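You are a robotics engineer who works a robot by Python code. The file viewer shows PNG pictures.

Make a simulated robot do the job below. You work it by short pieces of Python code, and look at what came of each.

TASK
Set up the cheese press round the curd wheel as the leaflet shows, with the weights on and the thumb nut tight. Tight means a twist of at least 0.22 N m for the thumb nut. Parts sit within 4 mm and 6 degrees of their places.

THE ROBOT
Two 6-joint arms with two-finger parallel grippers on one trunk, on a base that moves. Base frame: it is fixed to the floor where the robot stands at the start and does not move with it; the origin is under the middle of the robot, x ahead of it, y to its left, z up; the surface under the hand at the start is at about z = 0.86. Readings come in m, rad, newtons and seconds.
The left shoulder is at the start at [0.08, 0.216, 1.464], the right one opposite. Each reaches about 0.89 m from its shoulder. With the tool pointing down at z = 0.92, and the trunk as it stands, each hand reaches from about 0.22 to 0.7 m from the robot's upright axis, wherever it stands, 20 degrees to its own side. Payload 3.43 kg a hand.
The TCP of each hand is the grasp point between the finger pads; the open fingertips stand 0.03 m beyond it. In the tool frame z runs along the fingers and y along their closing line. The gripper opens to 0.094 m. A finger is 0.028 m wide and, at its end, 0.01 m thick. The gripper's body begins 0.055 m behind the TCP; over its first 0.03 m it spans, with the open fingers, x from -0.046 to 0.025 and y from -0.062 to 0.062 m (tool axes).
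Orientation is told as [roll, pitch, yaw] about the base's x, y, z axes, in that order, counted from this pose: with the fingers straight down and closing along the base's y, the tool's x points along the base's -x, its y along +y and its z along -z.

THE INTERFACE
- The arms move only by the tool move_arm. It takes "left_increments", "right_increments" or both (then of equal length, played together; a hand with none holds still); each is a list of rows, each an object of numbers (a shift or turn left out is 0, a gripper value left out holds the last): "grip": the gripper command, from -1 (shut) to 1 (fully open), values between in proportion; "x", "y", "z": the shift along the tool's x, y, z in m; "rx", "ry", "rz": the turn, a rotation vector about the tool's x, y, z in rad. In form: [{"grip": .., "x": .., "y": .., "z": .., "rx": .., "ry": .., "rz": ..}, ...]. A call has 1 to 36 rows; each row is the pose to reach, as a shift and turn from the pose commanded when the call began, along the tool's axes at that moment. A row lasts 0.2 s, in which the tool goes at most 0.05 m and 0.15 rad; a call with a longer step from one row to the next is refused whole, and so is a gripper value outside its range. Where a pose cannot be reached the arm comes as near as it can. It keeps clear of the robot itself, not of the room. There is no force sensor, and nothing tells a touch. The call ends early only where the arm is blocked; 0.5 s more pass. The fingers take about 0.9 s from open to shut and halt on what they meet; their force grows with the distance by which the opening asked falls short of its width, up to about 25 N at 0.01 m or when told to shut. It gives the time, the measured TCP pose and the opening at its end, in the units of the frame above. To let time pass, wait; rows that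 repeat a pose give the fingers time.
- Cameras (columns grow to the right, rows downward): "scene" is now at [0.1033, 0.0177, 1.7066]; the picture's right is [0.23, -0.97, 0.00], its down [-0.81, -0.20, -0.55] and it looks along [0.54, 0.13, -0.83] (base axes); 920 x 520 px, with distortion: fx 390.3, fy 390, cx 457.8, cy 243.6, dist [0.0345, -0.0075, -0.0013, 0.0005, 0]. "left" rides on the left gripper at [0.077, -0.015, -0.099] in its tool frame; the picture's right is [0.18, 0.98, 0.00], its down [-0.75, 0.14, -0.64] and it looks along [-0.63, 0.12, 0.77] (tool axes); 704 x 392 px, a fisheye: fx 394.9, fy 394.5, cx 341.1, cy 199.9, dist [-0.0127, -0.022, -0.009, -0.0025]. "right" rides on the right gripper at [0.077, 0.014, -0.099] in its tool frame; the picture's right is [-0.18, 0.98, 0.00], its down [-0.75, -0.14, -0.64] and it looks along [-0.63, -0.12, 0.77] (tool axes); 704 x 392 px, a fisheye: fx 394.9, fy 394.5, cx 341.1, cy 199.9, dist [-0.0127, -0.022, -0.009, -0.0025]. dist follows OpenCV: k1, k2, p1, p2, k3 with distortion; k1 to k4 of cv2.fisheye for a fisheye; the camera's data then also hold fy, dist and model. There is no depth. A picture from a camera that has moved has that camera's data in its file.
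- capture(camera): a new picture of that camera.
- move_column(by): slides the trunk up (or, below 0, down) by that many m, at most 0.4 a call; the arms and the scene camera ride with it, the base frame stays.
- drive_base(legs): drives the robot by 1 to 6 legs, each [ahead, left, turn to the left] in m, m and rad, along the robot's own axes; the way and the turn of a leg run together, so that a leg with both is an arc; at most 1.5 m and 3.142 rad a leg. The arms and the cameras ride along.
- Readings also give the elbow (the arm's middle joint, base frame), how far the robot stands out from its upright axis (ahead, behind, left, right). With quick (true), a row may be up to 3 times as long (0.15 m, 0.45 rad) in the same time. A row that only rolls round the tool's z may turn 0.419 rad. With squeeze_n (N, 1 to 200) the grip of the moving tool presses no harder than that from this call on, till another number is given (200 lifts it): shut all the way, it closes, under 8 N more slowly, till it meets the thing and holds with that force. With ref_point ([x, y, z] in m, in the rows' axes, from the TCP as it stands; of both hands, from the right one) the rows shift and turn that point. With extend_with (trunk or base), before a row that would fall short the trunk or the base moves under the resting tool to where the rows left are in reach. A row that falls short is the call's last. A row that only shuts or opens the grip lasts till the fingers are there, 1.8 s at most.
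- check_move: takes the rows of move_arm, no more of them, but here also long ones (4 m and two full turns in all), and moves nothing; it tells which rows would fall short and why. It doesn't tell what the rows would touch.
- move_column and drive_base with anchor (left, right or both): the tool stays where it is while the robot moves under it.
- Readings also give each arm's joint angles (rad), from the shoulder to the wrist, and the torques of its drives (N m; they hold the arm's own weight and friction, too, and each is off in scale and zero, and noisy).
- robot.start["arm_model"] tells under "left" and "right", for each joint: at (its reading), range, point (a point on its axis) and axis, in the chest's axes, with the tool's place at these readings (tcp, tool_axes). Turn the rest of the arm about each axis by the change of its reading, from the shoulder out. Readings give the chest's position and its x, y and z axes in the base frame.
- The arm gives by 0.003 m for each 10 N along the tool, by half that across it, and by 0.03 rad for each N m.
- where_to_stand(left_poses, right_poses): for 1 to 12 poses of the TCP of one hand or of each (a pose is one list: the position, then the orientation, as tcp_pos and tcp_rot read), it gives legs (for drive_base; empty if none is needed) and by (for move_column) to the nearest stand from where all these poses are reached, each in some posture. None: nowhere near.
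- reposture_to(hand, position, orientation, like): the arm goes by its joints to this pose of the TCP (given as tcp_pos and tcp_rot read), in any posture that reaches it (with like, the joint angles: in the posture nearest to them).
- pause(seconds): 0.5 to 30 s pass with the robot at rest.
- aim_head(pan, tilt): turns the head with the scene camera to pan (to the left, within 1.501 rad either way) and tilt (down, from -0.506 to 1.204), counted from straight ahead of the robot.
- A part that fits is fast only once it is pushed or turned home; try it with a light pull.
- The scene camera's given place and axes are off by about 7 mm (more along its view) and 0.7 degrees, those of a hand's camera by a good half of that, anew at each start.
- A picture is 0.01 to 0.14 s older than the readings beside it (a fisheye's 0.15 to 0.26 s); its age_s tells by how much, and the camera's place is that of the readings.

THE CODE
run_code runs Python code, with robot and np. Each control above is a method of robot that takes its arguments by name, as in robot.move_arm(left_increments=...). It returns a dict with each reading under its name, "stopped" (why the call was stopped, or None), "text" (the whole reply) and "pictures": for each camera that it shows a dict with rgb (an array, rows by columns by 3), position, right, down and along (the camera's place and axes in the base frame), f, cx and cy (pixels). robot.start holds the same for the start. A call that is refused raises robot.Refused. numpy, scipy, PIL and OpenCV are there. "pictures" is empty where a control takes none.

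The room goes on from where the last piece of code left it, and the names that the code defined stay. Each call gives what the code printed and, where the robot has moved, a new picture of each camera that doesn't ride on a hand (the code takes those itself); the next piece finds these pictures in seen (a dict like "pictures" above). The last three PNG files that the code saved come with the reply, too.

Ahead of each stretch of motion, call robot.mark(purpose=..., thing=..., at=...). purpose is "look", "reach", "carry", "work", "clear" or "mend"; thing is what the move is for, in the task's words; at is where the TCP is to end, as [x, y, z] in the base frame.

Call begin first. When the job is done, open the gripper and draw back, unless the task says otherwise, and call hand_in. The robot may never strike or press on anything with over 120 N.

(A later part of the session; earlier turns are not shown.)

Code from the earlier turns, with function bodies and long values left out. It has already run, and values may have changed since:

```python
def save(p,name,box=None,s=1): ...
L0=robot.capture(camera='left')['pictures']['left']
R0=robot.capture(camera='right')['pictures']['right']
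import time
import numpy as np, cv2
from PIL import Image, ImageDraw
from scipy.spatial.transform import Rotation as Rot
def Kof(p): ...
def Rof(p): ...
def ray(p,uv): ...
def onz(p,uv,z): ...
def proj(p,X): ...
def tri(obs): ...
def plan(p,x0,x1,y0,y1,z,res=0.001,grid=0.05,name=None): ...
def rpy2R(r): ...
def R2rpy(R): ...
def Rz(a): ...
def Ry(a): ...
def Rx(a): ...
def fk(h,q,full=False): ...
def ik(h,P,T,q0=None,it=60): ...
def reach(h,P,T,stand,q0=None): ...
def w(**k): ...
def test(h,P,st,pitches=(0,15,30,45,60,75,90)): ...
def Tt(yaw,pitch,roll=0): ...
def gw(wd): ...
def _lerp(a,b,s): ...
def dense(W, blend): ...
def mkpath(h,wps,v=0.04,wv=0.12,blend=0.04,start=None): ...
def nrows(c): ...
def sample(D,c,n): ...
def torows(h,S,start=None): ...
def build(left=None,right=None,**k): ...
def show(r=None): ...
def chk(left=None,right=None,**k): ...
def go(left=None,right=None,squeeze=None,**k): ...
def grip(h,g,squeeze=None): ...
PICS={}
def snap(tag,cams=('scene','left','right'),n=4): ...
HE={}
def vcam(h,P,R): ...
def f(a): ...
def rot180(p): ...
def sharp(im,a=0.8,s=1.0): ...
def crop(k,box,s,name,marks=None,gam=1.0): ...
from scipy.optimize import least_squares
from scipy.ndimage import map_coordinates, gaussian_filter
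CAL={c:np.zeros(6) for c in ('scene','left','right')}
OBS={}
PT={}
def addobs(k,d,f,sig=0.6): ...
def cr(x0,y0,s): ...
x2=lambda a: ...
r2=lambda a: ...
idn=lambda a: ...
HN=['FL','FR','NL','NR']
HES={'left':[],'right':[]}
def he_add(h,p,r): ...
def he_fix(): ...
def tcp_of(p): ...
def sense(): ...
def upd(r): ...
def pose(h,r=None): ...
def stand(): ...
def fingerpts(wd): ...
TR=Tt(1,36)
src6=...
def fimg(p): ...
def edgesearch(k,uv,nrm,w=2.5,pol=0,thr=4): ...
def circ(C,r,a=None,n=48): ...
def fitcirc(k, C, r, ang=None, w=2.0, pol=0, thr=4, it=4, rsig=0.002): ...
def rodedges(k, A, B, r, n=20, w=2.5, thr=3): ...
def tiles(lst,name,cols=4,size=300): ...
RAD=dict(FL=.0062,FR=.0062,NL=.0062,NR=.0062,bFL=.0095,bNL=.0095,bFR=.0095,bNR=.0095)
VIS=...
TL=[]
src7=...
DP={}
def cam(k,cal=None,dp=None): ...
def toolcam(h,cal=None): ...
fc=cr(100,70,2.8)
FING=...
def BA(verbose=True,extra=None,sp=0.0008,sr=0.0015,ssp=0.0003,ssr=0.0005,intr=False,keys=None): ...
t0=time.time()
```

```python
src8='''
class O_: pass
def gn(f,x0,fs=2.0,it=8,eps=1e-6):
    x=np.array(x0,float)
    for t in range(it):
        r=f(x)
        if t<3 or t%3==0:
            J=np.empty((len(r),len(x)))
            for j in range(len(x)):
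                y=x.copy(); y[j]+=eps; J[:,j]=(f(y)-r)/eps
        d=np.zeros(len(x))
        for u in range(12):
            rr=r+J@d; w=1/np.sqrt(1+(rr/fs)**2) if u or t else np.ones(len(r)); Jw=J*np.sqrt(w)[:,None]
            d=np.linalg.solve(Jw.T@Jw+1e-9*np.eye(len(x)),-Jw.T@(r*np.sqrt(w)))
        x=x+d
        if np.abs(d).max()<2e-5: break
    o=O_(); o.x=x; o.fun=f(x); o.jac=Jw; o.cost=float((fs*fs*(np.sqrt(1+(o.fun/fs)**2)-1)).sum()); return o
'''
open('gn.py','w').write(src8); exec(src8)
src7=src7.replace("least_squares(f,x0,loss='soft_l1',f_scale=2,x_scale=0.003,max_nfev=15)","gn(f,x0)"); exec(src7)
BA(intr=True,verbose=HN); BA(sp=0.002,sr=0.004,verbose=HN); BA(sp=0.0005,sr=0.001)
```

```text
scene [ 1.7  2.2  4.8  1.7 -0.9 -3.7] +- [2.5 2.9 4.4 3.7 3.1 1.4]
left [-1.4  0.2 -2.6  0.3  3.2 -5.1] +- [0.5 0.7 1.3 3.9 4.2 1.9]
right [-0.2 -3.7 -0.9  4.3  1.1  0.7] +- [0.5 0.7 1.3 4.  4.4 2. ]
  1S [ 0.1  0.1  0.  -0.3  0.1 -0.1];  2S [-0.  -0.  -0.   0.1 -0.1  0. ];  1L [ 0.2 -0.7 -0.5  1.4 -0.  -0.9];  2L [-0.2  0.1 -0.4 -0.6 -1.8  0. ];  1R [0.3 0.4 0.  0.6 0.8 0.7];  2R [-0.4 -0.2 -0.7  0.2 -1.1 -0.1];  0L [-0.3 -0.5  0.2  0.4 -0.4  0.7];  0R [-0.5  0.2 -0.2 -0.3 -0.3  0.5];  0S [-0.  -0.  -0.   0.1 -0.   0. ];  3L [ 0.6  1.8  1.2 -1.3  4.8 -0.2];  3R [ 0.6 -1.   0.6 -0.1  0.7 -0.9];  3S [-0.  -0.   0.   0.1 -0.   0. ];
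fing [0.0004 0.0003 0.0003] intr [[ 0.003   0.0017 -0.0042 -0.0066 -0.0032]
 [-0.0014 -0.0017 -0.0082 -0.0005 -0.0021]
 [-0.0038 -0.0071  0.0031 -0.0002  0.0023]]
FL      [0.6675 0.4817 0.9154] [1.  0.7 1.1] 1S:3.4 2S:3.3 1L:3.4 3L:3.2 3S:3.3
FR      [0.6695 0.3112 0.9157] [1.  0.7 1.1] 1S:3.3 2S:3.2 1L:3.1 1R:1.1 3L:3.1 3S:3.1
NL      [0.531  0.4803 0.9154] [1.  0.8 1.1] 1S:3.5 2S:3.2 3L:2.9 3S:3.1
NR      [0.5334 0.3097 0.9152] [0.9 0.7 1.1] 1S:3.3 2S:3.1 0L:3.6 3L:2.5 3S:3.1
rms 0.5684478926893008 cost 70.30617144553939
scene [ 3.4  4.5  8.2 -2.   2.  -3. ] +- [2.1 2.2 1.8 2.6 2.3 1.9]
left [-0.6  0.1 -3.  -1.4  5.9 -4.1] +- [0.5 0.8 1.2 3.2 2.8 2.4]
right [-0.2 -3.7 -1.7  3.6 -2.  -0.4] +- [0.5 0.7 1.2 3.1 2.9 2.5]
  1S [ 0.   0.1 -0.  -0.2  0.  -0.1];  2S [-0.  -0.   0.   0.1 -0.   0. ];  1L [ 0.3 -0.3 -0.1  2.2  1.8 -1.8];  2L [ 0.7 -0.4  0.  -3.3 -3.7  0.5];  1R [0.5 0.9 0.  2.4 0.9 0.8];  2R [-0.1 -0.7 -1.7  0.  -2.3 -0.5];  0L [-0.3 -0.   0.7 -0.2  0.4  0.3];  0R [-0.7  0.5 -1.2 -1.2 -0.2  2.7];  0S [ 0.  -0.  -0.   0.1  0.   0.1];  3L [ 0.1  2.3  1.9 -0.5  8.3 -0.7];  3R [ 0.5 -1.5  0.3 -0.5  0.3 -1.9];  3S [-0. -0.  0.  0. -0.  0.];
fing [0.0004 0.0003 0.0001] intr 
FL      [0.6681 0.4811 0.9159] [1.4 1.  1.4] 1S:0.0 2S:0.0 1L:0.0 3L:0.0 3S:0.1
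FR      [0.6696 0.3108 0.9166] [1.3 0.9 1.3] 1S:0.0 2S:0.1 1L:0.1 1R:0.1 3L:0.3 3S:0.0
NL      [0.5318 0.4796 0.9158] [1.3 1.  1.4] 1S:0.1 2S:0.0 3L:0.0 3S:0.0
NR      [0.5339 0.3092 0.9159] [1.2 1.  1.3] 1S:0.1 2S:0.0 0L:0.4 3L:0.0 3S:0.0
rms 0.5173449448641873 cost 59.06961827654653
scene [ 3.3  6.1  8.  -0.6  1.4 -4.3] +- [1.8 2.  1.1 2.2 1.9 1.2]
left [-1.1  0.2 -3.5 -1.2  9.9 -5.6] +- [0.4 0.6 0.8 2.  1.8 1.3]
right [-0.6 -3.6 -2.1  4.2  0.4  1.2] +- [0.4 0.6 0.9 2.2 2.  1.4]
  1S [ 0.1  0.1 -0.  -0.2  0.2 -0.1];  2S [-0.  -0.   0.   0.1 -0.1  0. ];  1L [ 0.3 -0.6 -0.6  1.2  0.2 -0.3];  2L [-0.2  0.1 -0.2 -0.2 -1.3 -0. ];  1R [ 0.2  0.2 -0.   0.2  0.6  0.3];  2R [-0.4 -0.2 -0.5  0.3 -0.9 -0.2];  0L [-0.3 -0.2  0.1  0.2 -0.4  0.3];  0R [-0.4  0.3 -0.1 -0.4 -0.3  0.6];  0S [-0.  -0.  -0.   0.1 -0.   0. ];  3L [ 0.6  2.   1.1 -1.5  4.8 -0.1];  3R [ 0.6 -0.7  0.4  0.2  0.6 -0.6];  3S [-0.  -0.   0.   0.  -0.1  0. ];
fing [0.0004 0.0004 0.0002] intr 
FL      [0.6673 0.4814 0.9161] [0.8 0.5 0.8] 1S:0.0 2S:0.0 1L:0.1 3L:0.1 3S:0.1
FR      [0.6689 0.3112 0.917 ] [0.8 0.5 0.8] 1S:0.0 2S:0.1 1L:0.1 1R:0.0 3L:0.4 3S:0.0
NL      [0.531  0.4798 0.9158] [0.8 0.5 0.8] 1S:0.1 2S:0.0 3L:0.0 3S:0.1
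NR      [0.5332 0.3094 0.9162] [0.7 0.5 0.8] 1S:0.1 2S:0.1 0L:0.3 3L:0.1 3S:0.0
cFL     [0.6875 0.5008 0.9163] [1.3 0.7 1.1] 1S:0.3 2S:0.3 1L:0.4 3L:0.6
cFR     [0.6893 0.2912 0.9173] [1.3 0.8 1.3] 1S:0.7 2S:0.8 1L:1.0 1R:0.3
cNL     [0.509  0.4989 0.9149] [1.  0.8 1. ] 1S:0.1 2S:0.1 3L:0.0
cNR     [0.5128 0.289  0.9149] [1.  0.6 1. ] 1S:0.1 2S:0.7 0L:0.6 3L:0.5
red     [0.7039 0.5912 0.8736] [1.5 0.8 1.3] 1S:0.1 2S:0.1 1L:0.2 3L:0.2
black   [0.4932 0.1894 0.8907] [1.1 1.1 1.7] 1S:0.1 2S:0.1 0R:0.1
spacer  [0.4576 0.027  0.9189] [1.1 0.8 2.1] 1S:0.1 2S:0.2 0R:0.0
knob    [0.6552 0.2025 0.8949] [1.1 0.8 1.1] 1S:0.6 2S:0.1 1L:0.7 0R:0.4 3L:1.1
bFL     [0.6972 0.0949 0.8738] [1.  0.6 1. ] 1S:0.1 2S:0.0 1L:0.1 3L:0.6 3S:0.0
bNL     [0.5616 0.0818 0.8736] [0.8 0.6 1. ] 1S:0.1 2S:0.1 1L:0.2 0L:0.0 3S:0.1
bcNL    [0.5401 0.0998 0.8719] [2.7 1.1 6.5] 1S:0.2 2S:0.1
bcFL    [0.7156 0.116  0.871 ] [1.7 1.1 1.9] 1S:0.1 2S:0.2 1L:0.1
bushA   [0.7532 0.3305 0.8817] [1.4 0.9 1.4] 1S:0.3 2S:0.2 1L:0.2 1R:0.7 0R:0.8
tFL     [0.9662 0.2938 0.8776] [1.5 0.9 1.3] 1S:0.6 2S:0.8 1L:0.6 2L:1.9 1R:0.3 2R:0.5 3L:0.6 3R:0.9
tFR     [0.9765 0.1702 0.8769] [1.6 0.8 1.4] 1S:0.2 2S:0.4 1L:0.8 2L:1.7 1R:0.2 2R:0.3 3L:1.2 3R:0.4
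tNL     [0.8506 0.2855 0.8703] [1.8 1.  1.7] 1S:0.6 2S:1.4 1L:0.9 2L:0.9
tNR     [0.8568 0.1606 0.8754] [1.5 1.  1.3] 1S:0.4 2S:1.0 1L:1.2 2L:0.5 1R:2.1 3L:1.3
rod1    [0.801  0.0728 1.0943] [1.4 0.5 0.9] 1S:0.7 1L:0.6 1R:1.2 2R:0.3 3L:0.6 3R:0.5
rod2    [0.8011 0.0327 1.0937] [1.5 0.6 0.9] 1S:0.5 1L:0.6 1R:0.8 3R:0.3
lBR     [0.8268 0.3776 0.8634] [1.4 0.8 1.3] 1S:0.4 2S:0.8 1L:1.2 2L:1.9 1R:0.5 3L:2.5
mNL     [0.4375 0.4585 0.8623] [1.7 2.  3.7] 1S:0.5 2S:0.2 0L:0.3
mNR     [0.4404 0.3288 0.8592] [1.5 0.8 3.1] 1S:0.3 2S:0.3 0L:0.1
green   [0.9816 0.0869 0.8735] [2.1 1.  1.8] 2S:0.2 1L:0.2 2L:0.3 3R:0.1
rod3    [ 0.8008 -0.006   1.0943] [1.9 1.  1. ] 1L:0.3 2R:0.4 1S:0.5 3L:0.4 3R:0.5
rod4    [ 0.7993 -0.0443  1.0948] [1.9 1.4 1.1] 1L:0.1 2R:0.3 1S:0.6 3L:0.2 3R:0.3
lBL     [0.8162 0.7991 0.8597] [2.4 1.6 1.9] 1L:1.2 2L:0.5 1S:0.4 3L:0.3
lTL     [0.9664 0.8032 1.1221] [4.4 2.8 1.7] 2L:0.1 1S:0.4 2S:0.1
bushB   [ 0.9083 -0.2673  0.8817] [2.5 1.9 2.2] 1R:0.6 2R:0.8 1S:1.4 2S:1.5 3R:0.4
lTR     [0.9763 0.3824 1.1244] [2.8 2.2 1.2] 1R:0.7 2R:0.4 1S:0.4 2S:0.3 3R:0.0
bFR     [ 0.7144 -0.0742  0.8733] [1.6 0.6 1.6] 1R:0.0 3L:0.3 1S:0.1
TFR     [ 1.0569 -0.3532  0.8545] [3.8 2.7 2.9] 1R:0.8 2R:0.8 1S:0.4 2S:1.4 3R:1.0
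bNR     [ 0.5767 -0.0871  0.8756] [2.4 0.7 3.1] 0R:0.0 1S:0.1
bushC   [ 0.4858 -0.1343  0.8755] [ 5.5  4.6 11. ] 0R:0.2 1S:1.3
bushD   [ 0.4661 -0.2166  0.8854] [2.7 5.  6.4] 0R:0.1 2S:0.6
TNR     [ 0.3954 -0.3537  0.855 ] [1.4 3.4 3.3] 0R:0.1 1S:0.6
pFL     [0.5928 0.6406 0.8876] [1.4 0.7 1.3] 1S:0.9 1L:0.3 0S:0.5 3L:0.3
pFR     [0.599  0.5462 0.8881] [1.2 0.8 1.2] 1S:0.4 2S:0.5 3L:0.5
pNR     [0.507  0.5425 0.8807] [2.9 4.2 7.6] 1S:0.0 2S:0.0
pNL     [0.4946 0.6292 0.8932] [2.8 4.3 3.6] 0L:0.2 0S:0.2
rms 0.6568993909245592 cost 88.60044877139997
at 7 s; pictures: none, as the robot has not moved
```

```python
BA(sp=0.001,sr=0.003,verbose=HN+['rod1','rod2','rod3','rod4'])
def fitrod(top,views,r=0.0055,zs=(0.92,1.085),ref=1.07):
    x=np.array([top[0],top[1],0,0.])
    for t in range(3):
        A=[];b=[];info={}
        for k,(z0,z1),sg in views:
            pt=lambda z:np.array([x[0]+x[2]*(z-ref),x[1]+x[3]*(z-ref),z])
            e=rodedges(k,pt(z0),pt(z1),r,w=3 if t==0 else 2)
            if len(e['X'])<4: continue
            dist=np.linalg.norm(e['X']-cam(k)['position'],axis=1); wgt=1/(dist/395*sg*np.sqrt(len(dist))/1.5)
            A.append(np.c_[e['s'][:,:2],e['s'][:,:2]*(e['X'][:,2:]-ref)]*wgt[:,None]); b.append(e['mid']*wgt); info[k]=(len(dist),round(float(np.median(e['mid']))*1000,2),round(float(np.median(e['wd']))*1000,1))
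        x=x+np.linalg.lstsq(np.vstack(A),np.concatenate(b),rcond=None)[0]
    return x,info
ROD={}
for n in ('rod1','rod2','rod3','rod4'):
    ROD[n],info=fitrod(PT[n],[('1S',(0.93,1.08),.4),('1L',(0.93,1.085),.5),('3L',(0.93,1.08),.6),('1R',(0.93,1.085 if n<'rod3' else 0.98),.4),('2R',(1.0,1.08),.4),('3R',(1.02,1.085),.3)]); print(n,ROD[n],info)
```

```text
scene [ 3.2  5.   8.2 -1.6  2.2 -3.7] +- [1.9 2.1 1.5 2.4 2.1 1.5]
left [-0.6  0.  -2.8 -1.4  6.6 -5. ] +- [0.5 0.7 1.  2.8 2.4 2. ]
right [-0.3 -3.7 -1.8  3.4 -1.4 -0.3] +- [0.5 0.7 1.1 2.8 2.6 2.1]
  1S [ 0.1  0.1 -0.  -0.2  0.1 -0.1];  2S [-0.  -0.   0.   0.1 -0.   0. ];  1L [ 0.4 -0.5 -0.5  2.1  1.5 -1.6];  2L [ 0.2 -0.1 -0.2 -1.8 -2.9  0.6];  1R [0.3 0.4 0.1 1.3 1.  0.7];  2R [-0.3 -0.4 -1.   0.7 -1.9 -0.5];  0L [-0.2 -0.1  0.4  0.1 -0.2  0.2];  0R [-0.6  0.3 -0.5 -1.4 -0.7  2.3];  0S [ 0.  -0.  -0.   0.1  0.   0.1];  3L [ 0.2  1.6  1.3 -1.8  7.6 -0.5];  3R [ 0.4 -1.1  0.5  0.2  0.7 -1.8];  3S [-0. -0.  0.  0. -0.  0.];
fing [0.0004 0.0003 0.0002] intr 
FL      [0.668  0.4811 0.9156] [1.1 0.7 1.1] 1S:0.0 2S:0.0 1L:0.0 3L:0.0 3S:0.1
FR      [0.6696 0.3108 0.9164] [1.1 0.7 1. ] 1S:0.0 2S:0.1 1L:0.0 1R:0.0 3L:0.3 3S:0.0
NL      [0.5317 0.4796 0.9153] [1.  0.7 1. ] 1S:0.1 2S:0.0 3L:0.0 3S:0.0
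NR      [0.5339 0.3092 0.9156] [1.  0.7 1. ] 1S:0.1 2S:0.0 0L:0.3 3L:0.0 3S:0.0
rod1    [0.8012 0.0727 1.0939] [1.6 0.7 1.1] 1S:0.5 1L:0.3 1R:1.1 2R:0.3 3L:0.6 3R:0.3
rod2    [0.8014 0.0325 1.0933] [1.7 0.8 1.2] 1S:0.4 1L:0.6 1R:0.6 3R:0.2
rod3    [ 0.8013 -0.0064  1.094 ] [2.1 1.2 1.3] 1L:0.0 2R:0.3 1S:0.5 3L:0.3 3R:0.3
rod4    [ 0.8001 -0.045   1.0944] [2.1 1.6 1.3] 1L:0.4 2R:0.2 1S:0.6 3L:0.2 3R:0.3
rms 0.5462959717327733 cost 65.4722058443373
rod1 [ 0.8012  0.0727 -0.008  -0.0001] {'1S': (17, 0.23, 11.4), '1L': (20, -0.08, 11.6), '3L': (19, -0.39, 11.7), '1R': (19, -0.04, 11.5), '2R': (15, -0.22, 11.4), '3R': (17, 0.08, 11.5)}
rod2 [ 0.8013  0.0332 -0.0092  0.0028] {'1S': (18, 0.43, 11.8), '1L': (19, 0.23, 11.6), '3L': (20, -0.31, 11.8), '1R': (19, 0.28, 11.7), '2R': (17, -0.31, 11.5), '3R': (17, 0.06, 11.5)}
rod3 [ 0.8007 -0.0061 -0.0155  0.0083] {'1S': (20, 0.71, 11.5), '1L': (20, 0.35, 11.4), '3L': (10, -0.12, 12.8), '1R': (20, 0.08, 11.5), '2R': (17, -0.23, 11.5), '3R': (19, 0.05, 11.4)}
rod4 [ 0.8014 -0.0459 -0.0125  0.0098] {'1S': (19, 0.65, 11.5), '1L': (17, 0.69, 11.8), '1R': (16, 0.03, 11.5), '2R': (18, -0.16, 11.3), '3R': (19, -0.01, 11.5)}
at 7 s; pictures: none, as the robot has not moved
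```

```python
def intool(k,X):
    p=cam(k); tc=toolcam(PICS[k]['cam']); return (np.array(X)-p['position'])@Rof(p)@Rof(tc).T+tc['position']
def rep(k,X):
    P,R=tcp_of(PICS[k]); return intool(k,X)@R.T+P
G=rep('3R',[0.8012,0.0727,1.072]); print(G,intool('3R',[0.8012,0.0727,1.072]))
go(right=[(G,TR)],v=0.03)
grip('right',-1)
snap('4')
save(rot180(PICS['4R']),'b.png',s=2)
```

```text
[0.8009 0.0721 1.0732] [-0.0014 -0.001   0.0599]
right t 7.8 at [0.8011 0.0719 1.0738] err mm [ 0.2 -0.2  0.6] rot mrad [ 5.   6.3 -1.6] w 0.0231 tq [-0.29, 12.44, -0.47, 7.19, -0.27, 0.78, 0.03]
right t 8.5 at [0.7999, 0.0733, 1.0724] [0.005, -0.621, 0.014] w 0.0155 tq [0.0, 13.15, -0.34, 7.28, -0.19, 0.71, -0.02] None
at 9 s; pictures: scene, b.png
```

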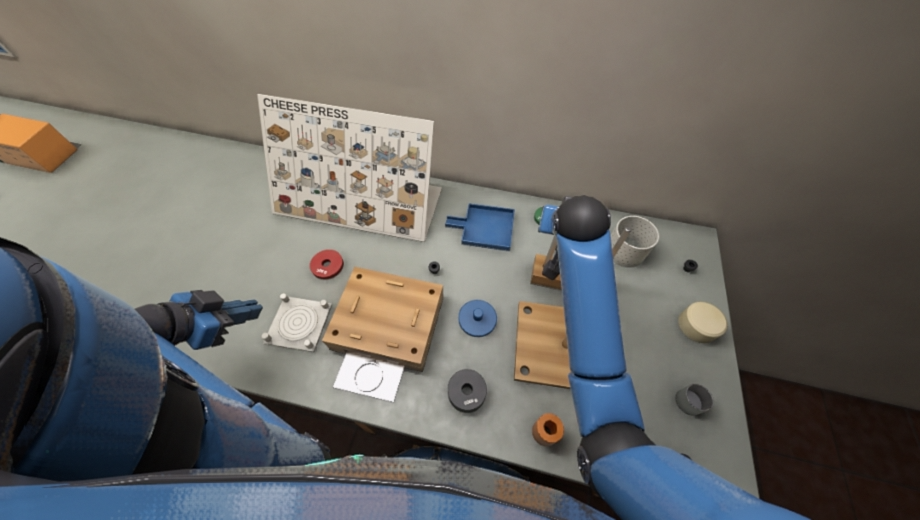

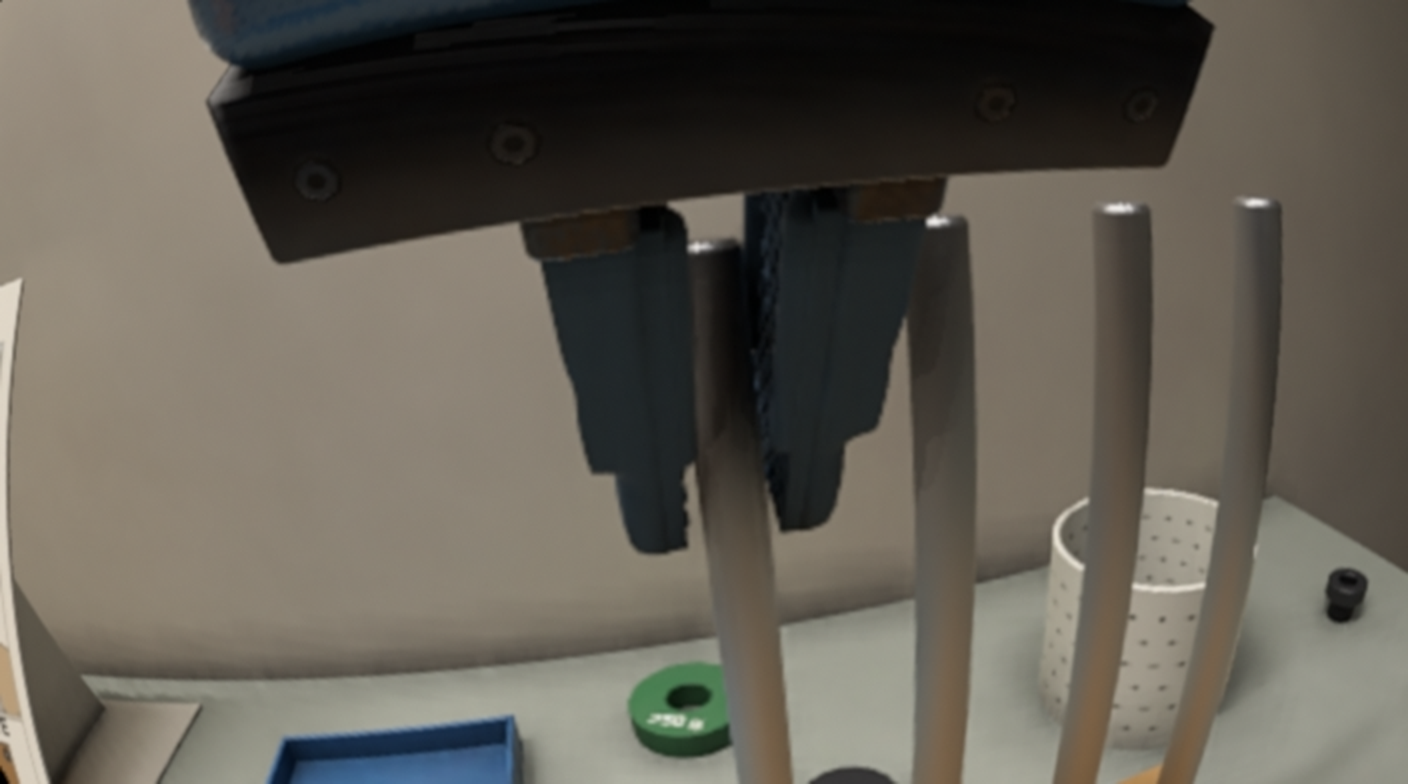

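```python
r=robot.capture(camera='right'); print(r['text']); print(r.keys())
snap('4',('right',))
a=crop('4R',(260,90,420,300),5,None,gam=0.45); b=crop('3R',(260,90,420,300),5,None,gam=0.45)
Image.fromarray(np.hstack([a,b])[::-1,::-1]).save('a.png')
crop('4L',(0,230,120,392),7,None,gam=0.6); Image.fromarray(crop('4L',(0,220,130,392),7,None,gam=0.6)[::-1,::-1]).save('b.png')
```

```text
taken
dict_keys(['stopped', 'text', 'taken', 'pictures'])
at 9 s; pictures: a.png, b.png
```

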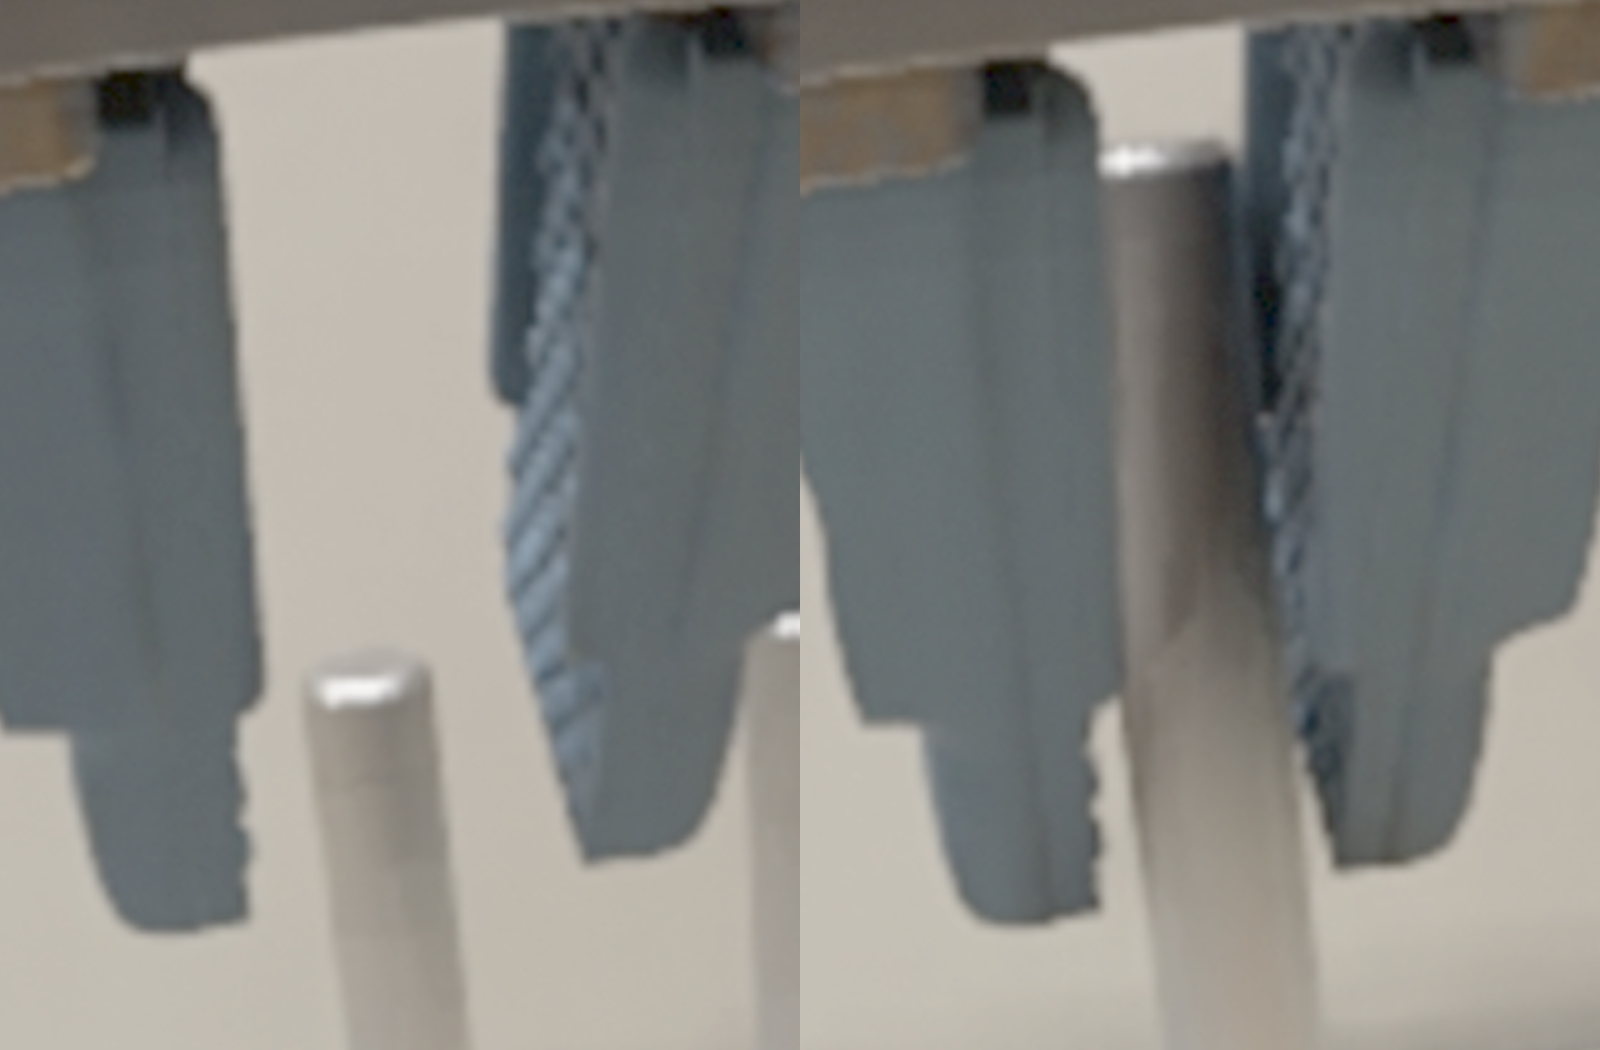

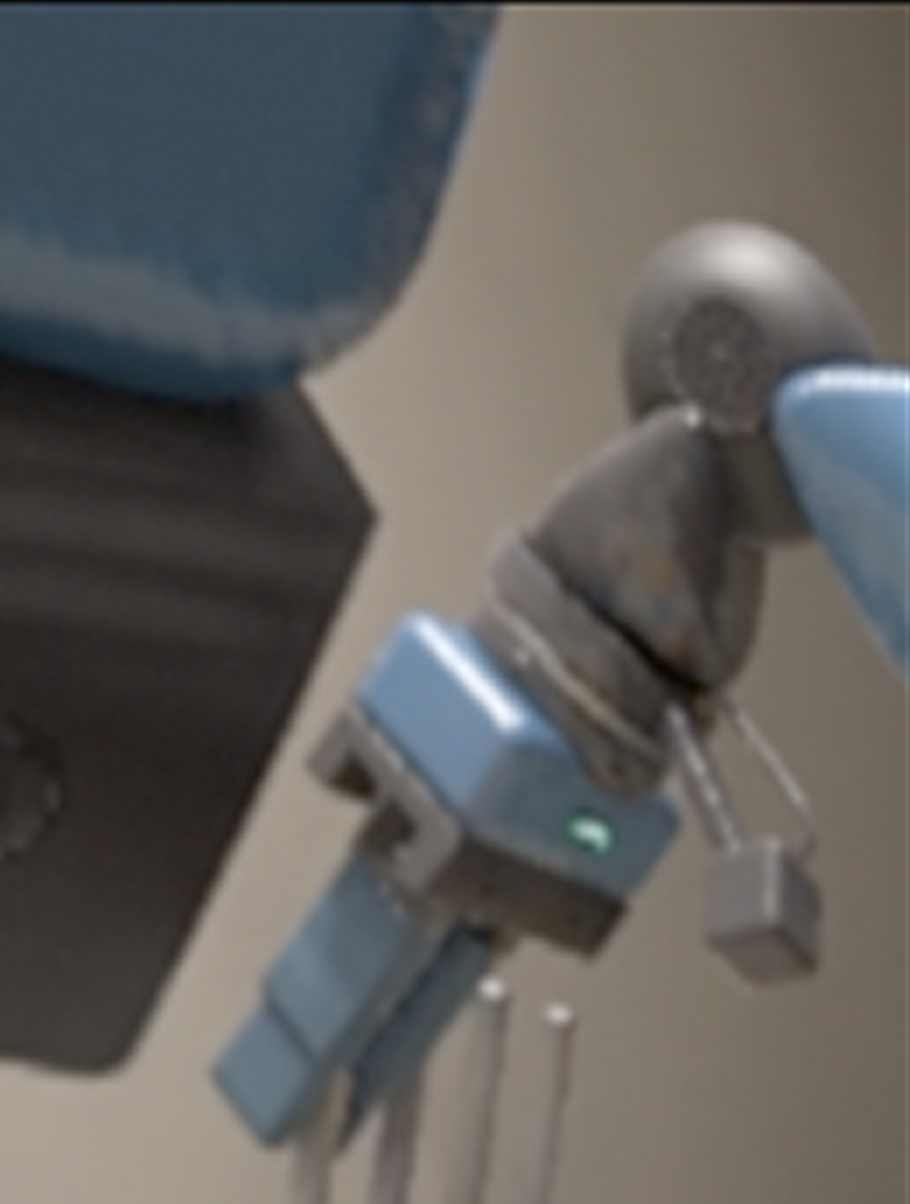

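```python
P,R=pose('right')
tgt=np.r_[PT['FL'][:2],1.152]; TP=Tt(50,36)
Rw=[(P+[-0.0005,0,0.088],R),(np.r_[(P[:2]+tgt[:2])/2+[-0.01,0],1.165],Tt(25,36)),(tgt+[0,0,0.01],TP),(tgt,TP)]
S=chk(right=Rw,blend=[0.025,0.1,0.01])
robot.mark(purpose='carry',thing='first rod',at=[float(tgt[0]),float(tgt[1]),1.1])
go(right=Rw,blend=[0.025,0.1,0.01]); show()
snap('5')
save(rot180(PICS['5L']),'a.png',s=2); save(rot180(PICS['5R']),'b.png',s=2)
```

```text
15 rows: every row is in reach
right t 12.0 at [0.6671 0.4797 1.1498] err mm [-0.9 -1.4 -2.2] rot mrad [-3.1 -0.7  0.9] w 0.0155 tq [-0.39, 20.03, -0.29, 7.87, -0.14, 0.82, 0.03]
t 12.0 stopped None chest [0.2016, 0.1491, 1.4644]
  left [0.4997, 0.6186, 1.0216] [0.007, -0.699, -0.444] w 0.0055 q [1.26, -0.059, 0.0, 1.995, 0.749, -1.925, -1.428] elb [0.2837, 0.381, 1.1008] tq [0.34, 7.83, 0.24, 6.95, 0.72, 0.17, -0.03]
  right [0.6662, 0.4812, 1.1503] [-0.002, -0.627, 0.876] w 0.0155 q [-0.974, 0.661, 0.0, 1.4, -0.061, -1.436, 0.091] elb [0.4197, 0.1419, 1.1987] tq [-0.39, 20.03, -0.29, 7.87, -0.14, 0.82, 0.03]
at 12 s; pictures: scene, a.png, b.png
```

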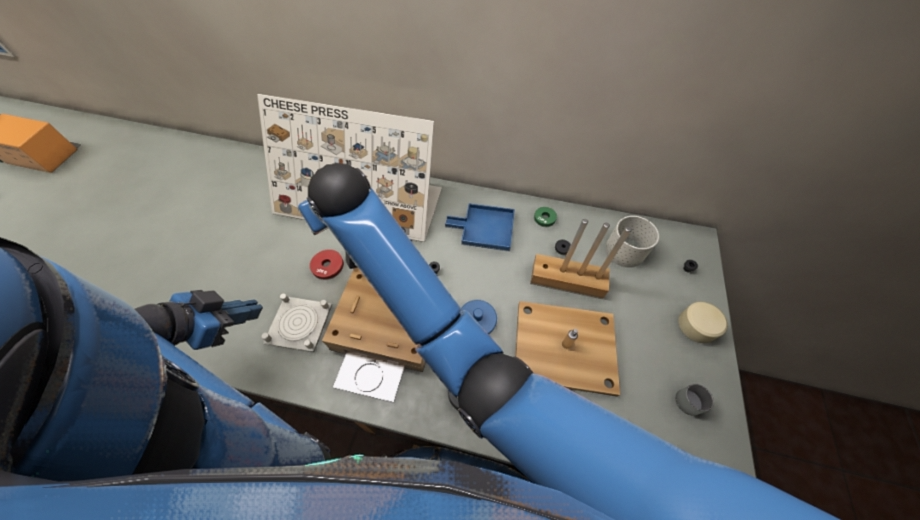

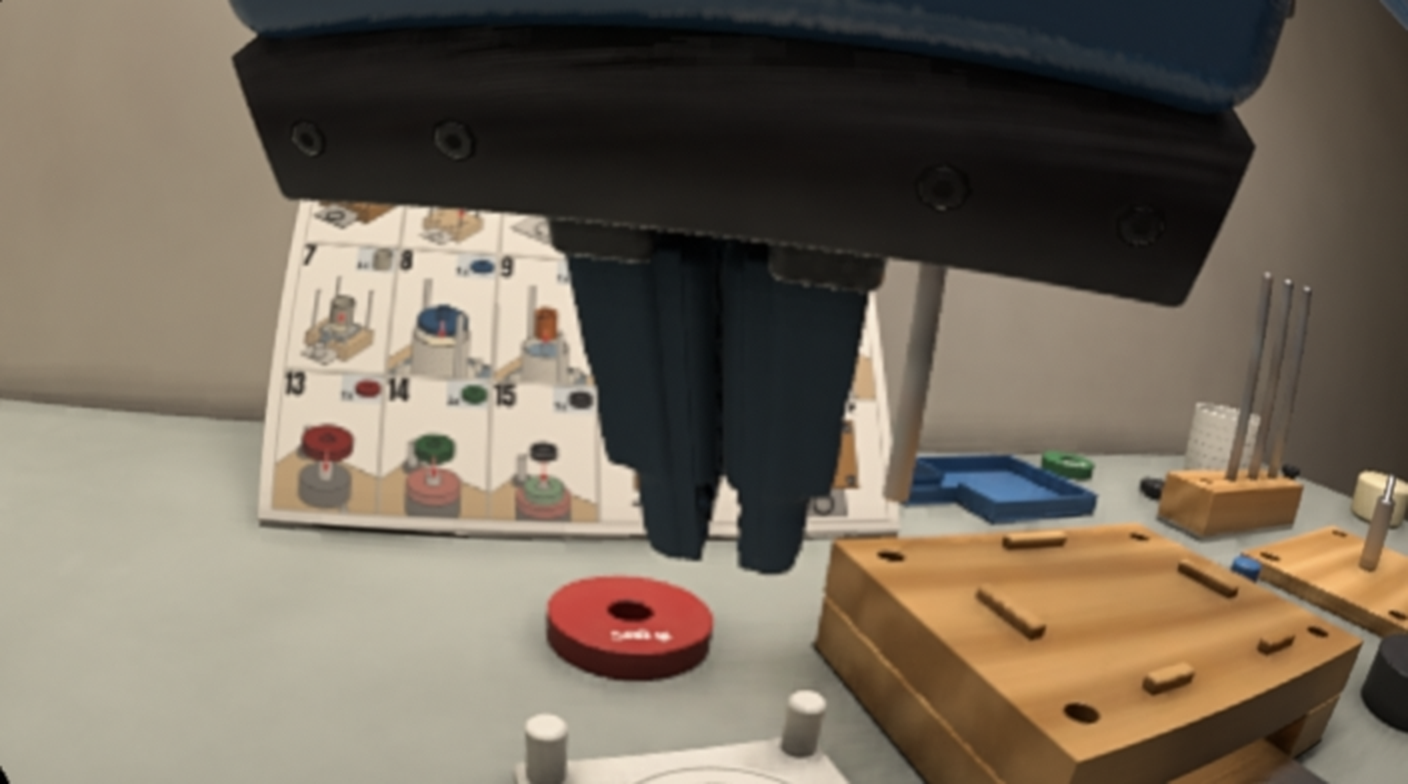

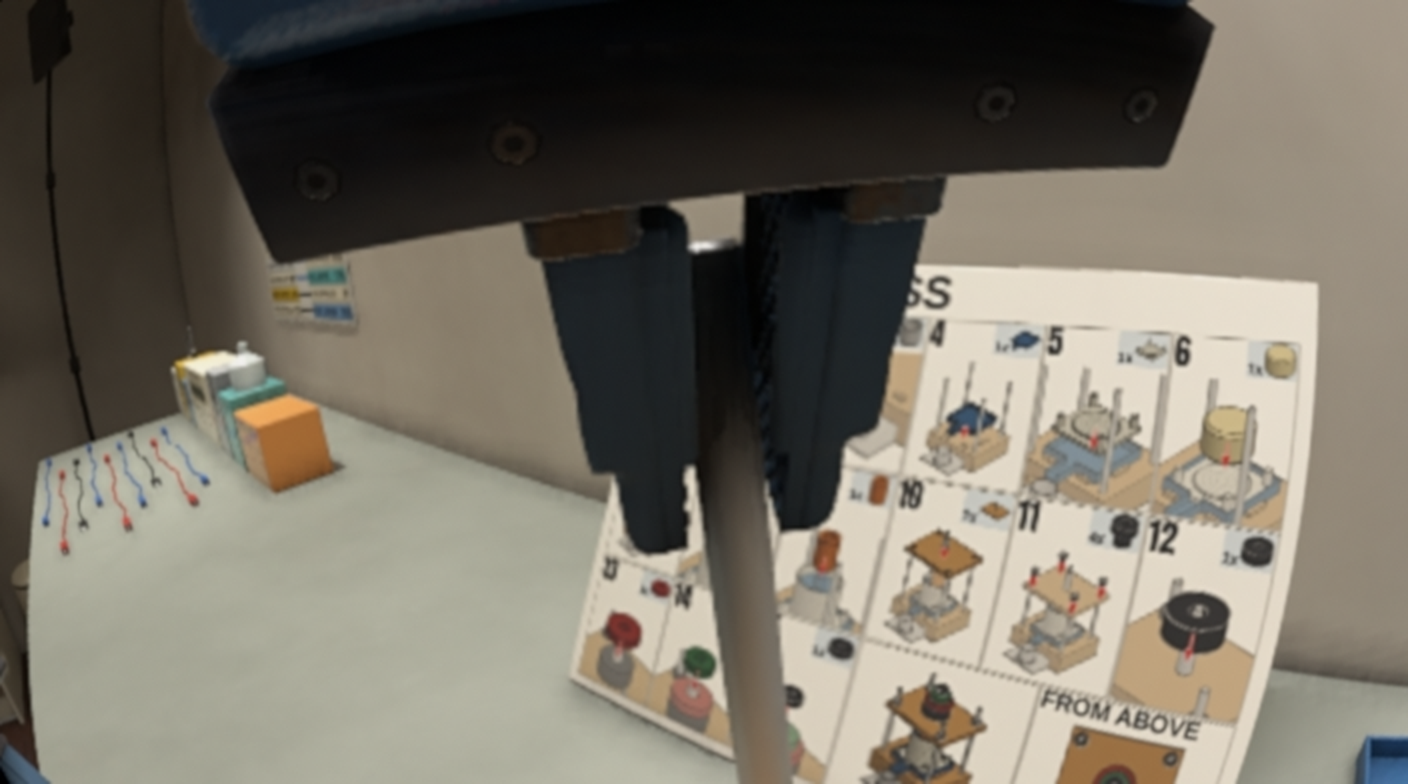

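```python
for k in ('3L','4L','5L'):
    p=PICS[k]; print(k,p['position'],p['right'],p['along'],p['age_s'])
    for n in ('FL','NL'):
        o=fitcirc(k,onz(cam(k),OBS[('3L',n)][0]+([0,2] if k!='3L' else 0),PT[n][2]),.0062,pol=1,w=3); print('  ',n,o and (o['uv'],o['c'],o['share']))
time.sleep(0.6); p=robot.capture(camera='left')['pictures']['left']; print(p['position'],p['right'],p['age_s'],np.abs(p['rgb'].astype(int)-PICS['5L']['rgb']).mean())
Image.fromarray(crop('5L',(200,95,320,265),6,None)[::-1,::-1]).save('a.png'); crop('5S',(320,230,400,300),12,'b.png');
```

```text
3L [0.3813 0.6597 1.0449] [ 0.2907  0.95   -0.1145] [ 0.9347 -0.3075 -0.1785] 0.226
   FL (array([257.6909, 111.0557]), array([0.668 , 0.4811, 0.9156]), 1.0)
   NL (array([163.3593,  31.4769]), array([0.5317, 0.4796, 0.9153]), 1.0)
4L [0.3818 0.66   1.0458] [ 0.2901  0.9501 -0.1144] [ 0.9345 -0.307  -0.1802] 0.216
   FL (array([258.4424, 112.9695]), array([0.6669, 0.4795, 0.9156]), 1.0)
   NL (array([163.3603,  34.3568]), array([0.5309, 0.4775, 0.9153]), 1.0)
5L [0.3819 0.66   1.0458] [ 0.29    0.9501 -0.1146] [ 0.9345 -0.307  -0.1805] 0.211
   FL (array([257.9447, 113.2448]), array([0.6674, 0.4788, 0.9156]), 1.0)
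   NL (array([162.5739,  34.8458]), array([0.5312, 0.4766, 0.9153]), 1.0)
[0.3819 0.66   1.0458] [ 0.29    0.9501 -0.1146] 0.211 4.573067650355597
at 12 s; pictures: a.png, b.png
```

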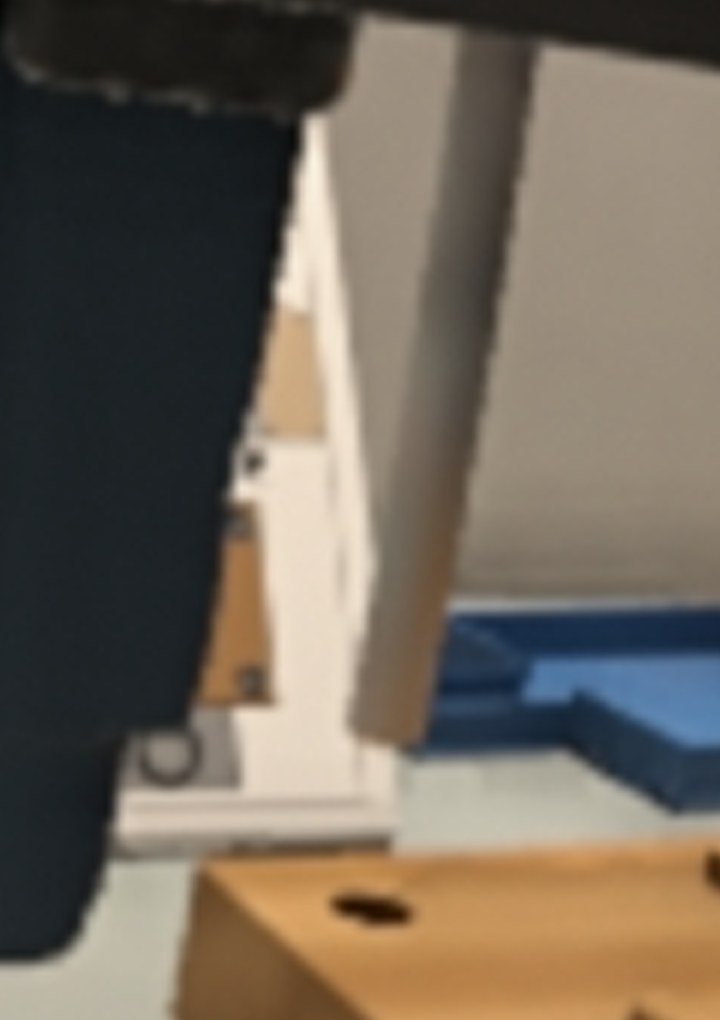

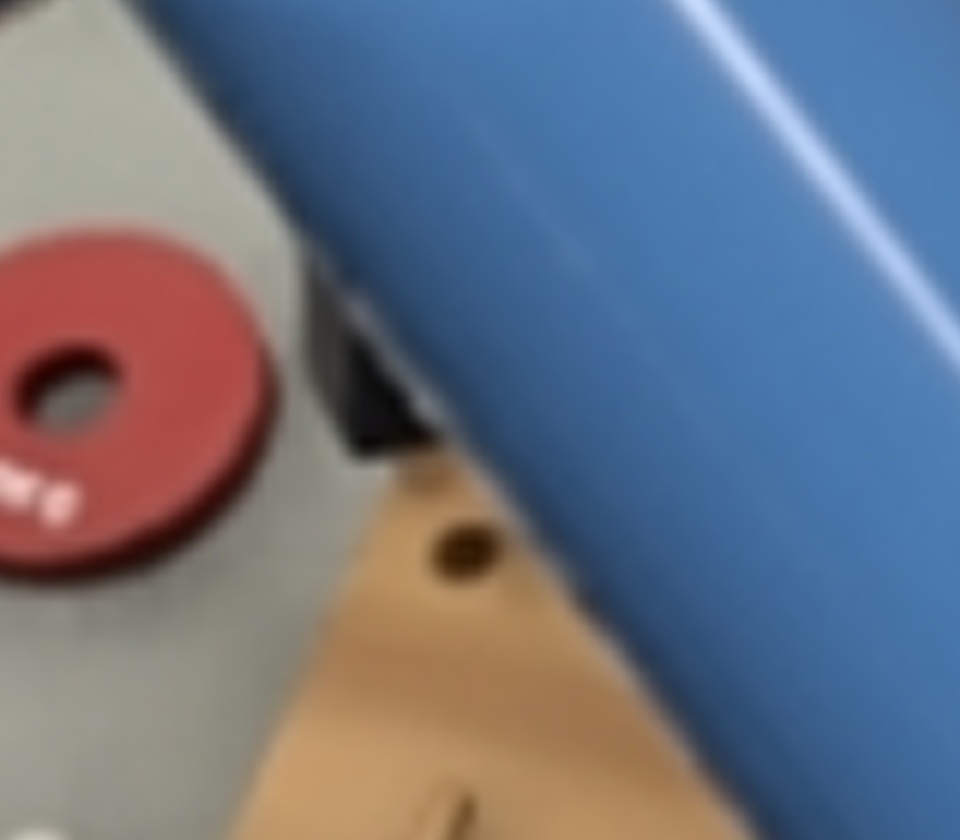

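```python
src9='''
def leafframe():
    A=np.array([PT[n] for n in ('lBL','lBR','lTL','lTR')]); c=A.mean(0)
    u=(A[1]-A[0]+A[3]-A[2]); u/=np.linalg.norm(u); v=(A[2]-A[0]+A[3]-A[1]); v-=u*(u@v); v/=np.linalg.norm(v); return c,u,v
def patch(k,C,u,v,hw=0.032,hh=0.036,res=0.001):
    a=np.arange(-hw,hw+1e-9,res); b=np.arange(hh,-hh-1e-9,-res); A,B=np.meshgrid(a,b)
    uv=proj(cam(k),(C+A[...,None]*u+B[...,None]*v).reshape(-1,3)).reshape(*A.shape,2).astype(np.float32)
    H_,W_=PICS[k]['rgb'].shape[:2]
    if uv.min()<1 or uv[...,0].max()>W_-2 or uv[...,1].max()>H_-2: return None,0
    sc=min(np.linalg.norm(uv[0,-1]-uv[0,0])/(2*hw),np.linalg.norm(uv[-1,0]-uv[0,0])/(2*hh))
    return cv2.remap(PICS[k]['rgb'].astype(np.float32),uv[...,0],uv[...,1],cv2.INTER_CUBIC).mean(2),sc
LEAF={}
def leafmatch(keys):
    c,u,v=LFR; cnt={}
    for i,a in enumerate(np.linspace(-0.17,0.17,6)):
        for j,b in enumerate((-0.1,-0.01,0.075)):
            n='lf%d%d'%(i,j); C=c+a*u+b*v
            if n not in LEAF:
                ref=patch('3S',C,u,v)[0]; best=None
                for k in ('2L','5R','5L','1L','2R','3R'):
                    im,sc=patch(k,C,u,v)
                    if im is None: continue
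                    s=cv2.matchTemplate(cv2.GaussianBlur(im,(0,0),2.5),ref[6:-6,6:-6],cv2.TM_CCOEFF_NORMED).max()
                    if s>0.85 and (best is None or sc>best[1]): best=(im,sc,k)
                LEAF[n]=best or (ref,350,'3S')
            T,sT,kT=LEAF[n]
            for k in keys:
                C2=PT.get(n,C).copy(); ok=False
                for t in range(2):
                    im,sc=patch(k,C2,u,v)
                    if im is None: break
                    s0=max(1000/sc,1000/sT)*0.8; sa=np.sqrt(max(s0**2-(700/sc)**2,0.3)); sb=np.sqrt(max(s0**2-(700/sT)**2,0.3))
                    M=cv2.matchTemplate(cv2.GaussianBlur(im,(0,0),sa),cv2.GaussianBlur(T,(0,0),sb)[7:-7,7:-7],cv2.TM_CCOEFF_NORMED)
                    y,x=np.unravel_index(M.argmax(),M.shape); ok=False
                    if M.max()<0.88 or min(x,y)==0 or max(x,y)==14: break
                    dx=0.5*(M[y,x-1]-M[y,x+1])/(M[y,x-1]-2*M[y,x]+M[y,x+1]); dy=0.5*(M[y-1,x]-M[y+1,x])/(M[y-1,x]-2*M[y,x]+M[y+1,x])
                    C2=C2+(x+dx-7)*0.001*u-(y+dy-7)*0.001*v; ok=True
                if ok: OBS[(k,n)]=(proj(cam(k),C2),0.25); cnt[k]=cnt.get(k,0)+1
    print(cnt)
'''
open('leaf.py','w').write(src9); exec(src9)
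LFR=leafframe()
for (k,n),(uv,s) in list(OBS.items()):
    if k=='3L': OBS[('5L',n)]=(uv+np.array([0.5,2.0]),1.5); 
DP['5L']=DP['3L'].copy()
for n in HN+['bFL']:
    o=fitcirc('5L',onz(cam('5L'),OBS[('5L',n)][0],PT[n][2]),RAD[n],pol=1,w=2)
    print(n,o and (o['uv'],o['share'],o['r']))
    if o and o['share']>0.8: OBS[('5L',n)]=(o['uv'],0.2)
for n in ('rod1','rod2','rod3','rod4'): OBS.pop(('5L',n),None)
leafmatch(['1S','3S','5S','1L','2L','3L','5L','1R','2R','3R','5R'])
BA(sp=0.001,sr=0.003,verbose=HN)
leafmatch(['1S','3S','5S','1L','2L','3L','5L','1R','2R','3R','5R'])
BA(sp=0.001,sr=0.003,verbose=HN+list(LEAF))
```

```text
FL (array([257.9425, 113.2438]), 1.0, np.float64(0.006019586092925542))
FR (array([133.9447, 122.9376]), 0.9791666666666666, np.float64(0.00645943468811483))
NL (array([162.5739,  34.8459]), 1.0, np.float64(0.006367863666014416))
NR (array([44.5409, 75.4814]), 1.0, np.float64(0.006056903478288332))
bFL (array([ 68.3829, 113.0537]), 1.0, np.float64(0.009621108705753563))
{'1S': 18, '3S': 18, '5S': 11, '1L': 10, '2L': 13, '3L': 6, '5L': 6, '5R': 7, '1R': 9, '2R': 4, '3R': 1}
scene [ 3.2  5.1  8.8 -1.8  2.4 -4.2] +- [1.5 1.6 1.3 1.9 1.7 1.3]
left [-0.9  0.2 -2.7 -0.   8.  -5.1] +- [0.4 0.7 0.9 2.3 2.  1.7]
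right [-0.2 -3.7 -1.5  4.  -1.5 -0.4] +- [0.4 0.6 0.9 2.4 2.  1.7]
  1S [ 0.1  0.1 -0.1 -0.1  0.1  0. ];  2S [-0.  -0.  -0.   0.1 -0.  -0. ];  1L [ 0.  -0.8 -0.4  1.6  1.  -1.5];  2L [ 0.1  0.5 -1.2 -1.9 -1.7  0.6];  1R [ 0.5  0.4  0.2  1.7 -0.2  0.3];  2R [-0.6 -0.4 -1.7  0.9 -1.1 -0.4];  0L [-0.7 -0.1  0.4  0.  -0.8  0.4];  0R [-0.7  0.4 -0.5 -1.5 -1.   2.2];  0S [-0.  -0.  -0.   0.1 -0.   0.1];  3L [-0.2  2.   1.4 -0.6  6.8 -1. ];  3R [ 0.4 -1.3  0.5  0.   0.3 -0.8];  3S [-0.  -0.   0.1 -0.   0.  -0.1];  5L [ 1.4 -0.2  0.6 -0.2  0.3  0. ];  5S [-0.   0.   0.  -0.1 -0.1  0. ];  5R [ 0.4 -0.1  0.5  0.2  1.5 -0.7];
fing [0.0004 0.0003 0.0002] intr 
FL      [0.6676 0.4807 0.9154] [0.9 0.6 0.9] 1S:0.1 2S:0.1 1L:0.1 3L:0.1 3S:0.1 5L:0.1
FR      [0.6699 0.3105 0.9157] [0.9 0.6 0.9] 1S:0.1 2S:0.0 1L:0.1 1R:0.0 3L:0.6 3S:0.1 5L:0.1
NL      [0.5315 0.4789 0.9155] [0.9 0.6 0.8] 1S:0.1 2S:0.0 3L:0.1 3S:0.1 5L:0.1
NR      [0.5336 0.3087 0.9158] [0.9 0.6 0.8] 1S:0.1 2S:0.1 0L:0.3 3L:0.1 3S:0.0 5L:0.1
rms 0.49929535585615514 cost 84.51847682619868
{'1S': 18, '3S': 18, '5S': 11, '1L': 10, '2L': 12, '3L': 6, '5L': 6, '5R': 7, '1R': 9, '2R': 4}
scene [ 3.2  5.1  8.7 -1.8  2.4 -4.2] +- [1.5 1.6 1.3 1.9 1.7 1.3]
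left [-0.9  0.2 -2.7  0.   8.  -5.2] +- [0.4 0.7 0.9 2.3 2.  1.7]
right [-0.2 -3.7 -1.5  4.  -1.4 -0.4] +- [0.4 0.6 0.9 2.4 2.  1.7]
  1S [ 0.1  0.1 -0.1 -0.1  0.1  0. ];  2S [-0.  -0.  -0.   0.1 -0.  -0. ];  1L [ 0.  -0.8 -0.4  1.6  1.  -1.5];  2L [ 0.1  0.5 -1.2 -1.9 -1.7  0.6];  1R [ 0.5  0.4  0.2  1.7 -0.2  0.4];  2R [-0.6 -0.4 -1.7  0.9 -1.1 -0.4];  0L [-0.7 -0.1  0.4  0.  -0.8  0.4];  0R [-0.7  0.4 -0.5 -1.5 -1.   2.2];  0S [-0.  -0.  -0.   0.1 -0.   0.1];  3L [-0.2  2.   1.4 -0.6  6.8 -1. ];  3R [ 0.4 -1.3  0.5  0.   0.3 -0.8];  3S [-0.  -0.   0.1 -0.   0.  -0.1];  5L [ 1.3 -0.2  0.6 -0.2  0.3  0. ];  5S [-0.   0.   0.  -0.1 -0.1  0. ];  5R [ 0.4 -0.1  0.5  0.3  1.5 -0.7];
fing [0.0004 0.0003 0.0002] intr 
FL      [0.6676 0.4807 0.9154] [0.9 0.6 0.9] 1S:0.1 2S:0.1 1L:0.1 3L:0.1 3S:0.1 5L:0.1
FR      [0.6699 0.3105 0.9157] [0.9 0.6 0.9] 1S:0.1 2S:0.0 1L:0.1 1R:0.1 3L:0.6 3S:0.1 5L:0.1
NL      [0.5315 0.4789 0.9155] [0.9 0.6 0.8] 1S:0.1 2S:0.0 3L:0.1 3S:0.1 5L:0.1
NR      [0.5336 0.3087 0.9158] [0.9 0.6 0.8] 1S:0.1 2S:0.1 0L:0.3 3L:0.1 3S:0.0 5L:0.1
lf00    [0.8423 0.7585 0.9048] [1.3 1.  1.2] 1S:0.1 3S:0.1 5S:0.1 1L:0.0 2L:0.1 3L:0.1 5L:0.0 5R:0.0
lf01    [0.8871 0.7602 0.9829] [1.3 1.  1.2] 1S:0.1 3S:0.1 5S:0.0 1L:0.0 2L:0.1 3L:0.2 5L:0.1
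lf02    [0.9293 0.7618 1.0566] [1.4 1.1 1.2] 1S:0.0 3S:0.0 5S:0.0 1L:0.1 2L:0.1
lf10    [0.8442 0.6906 0.9051] [1.2 0.9 1.2] 1S:0.1 3S:0.1 1L:0.0 2L:0.1 3L:0.1 5L:0.0
lf11    [0.8889 0.6922 0.9831] [1.3 0.9 1.1] 1S:0.0 3S:0.0 1L:0.0 2L:0.1 3L:0.1 5L:0.1
lf12    [0.9306 0.6925 1.0559] [1.4 1.  1.2] 1S:0.1 3S:0.0 5S:0.0 1L:0.0
lf20    [0.8459 0.6226 0.9055] [1.2 0.8 1.1] 1S:0.2 3S:0.1 1L:0.0 2L:0.1 3L:0.1 5L:0.2
lf21    [0.8901 0.6233 0.9828] [1.5 1.  1.3] 1S:0.1 3S:0.1 1L:0.1
lf22    [0.9325 0.6249 1.0563] [1.4 0.9 1.2] 1S:0.0 3S:0.0 5S:0.0 1L:0.0
lf30    [0.8477 0.5548 0.9059] [1.2 0.7 1.1] 1S:0.1 3S:0.0 1L:0.1 2L:0.0 1R:0.1
lf31    [0.892  0.5564 0.9835] [1.4 0.9 1.2] 1S:0.0 3S:0.0 1R:0.1 5R:0.0
lf32    [0.9341 0.5581 1.0571] [1.3 0.9 1.1] 1S:0.0 3S:0.0 5S:0.0 1R:0.1 5R:0.0
lf40    [0.8493 0.487  0.9065] [1.1 0.7 1.1] 1S:0.1 3S:0.0 2L:0.1 1R:0.1
lf41    [0.8942 0.4884 0.9842] [1.1 0.7 1. ] 1S:0.0 3S:0.0 5S:0.0 2L:0.0 1R:0.0 2R:0.0 5R:0.1
lf42    [0.9367 0.4897 1.0579] [1.1 0.7 1.1] 1S:0.0 3S:0.0 5S:0.0 2L:0.0 1R:0.1 2R:0.0 5R:0.1
lf50    [0.8511 0.4193 0.9069] [1.1 0.7 1. ] 1S:0.1 3S:0.1 5S:0.1 2L:0.2 3L:0.1 5L:0.3 1R:0.0
lf51    [0.8957 0.4209 0.9843] [1.1 0.7 1. ] 1S:0.0 3S:0.1 5S:0.0 2L:0.0 1R:0.0 2R:0.1 3R:0.1 5R:0.0
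lf52    [0.9381 0.4226 1.0579] [1.1 0.7 1. ] 1S:0.1 3S:0.1 5S:0.0 2L:0.0 1R:0.1 2R:0.1 5R:0.0
rms 0.4995907399183975 cost 84.6116114240918
at 12 s; pictures: none, as the robot has not moved
```

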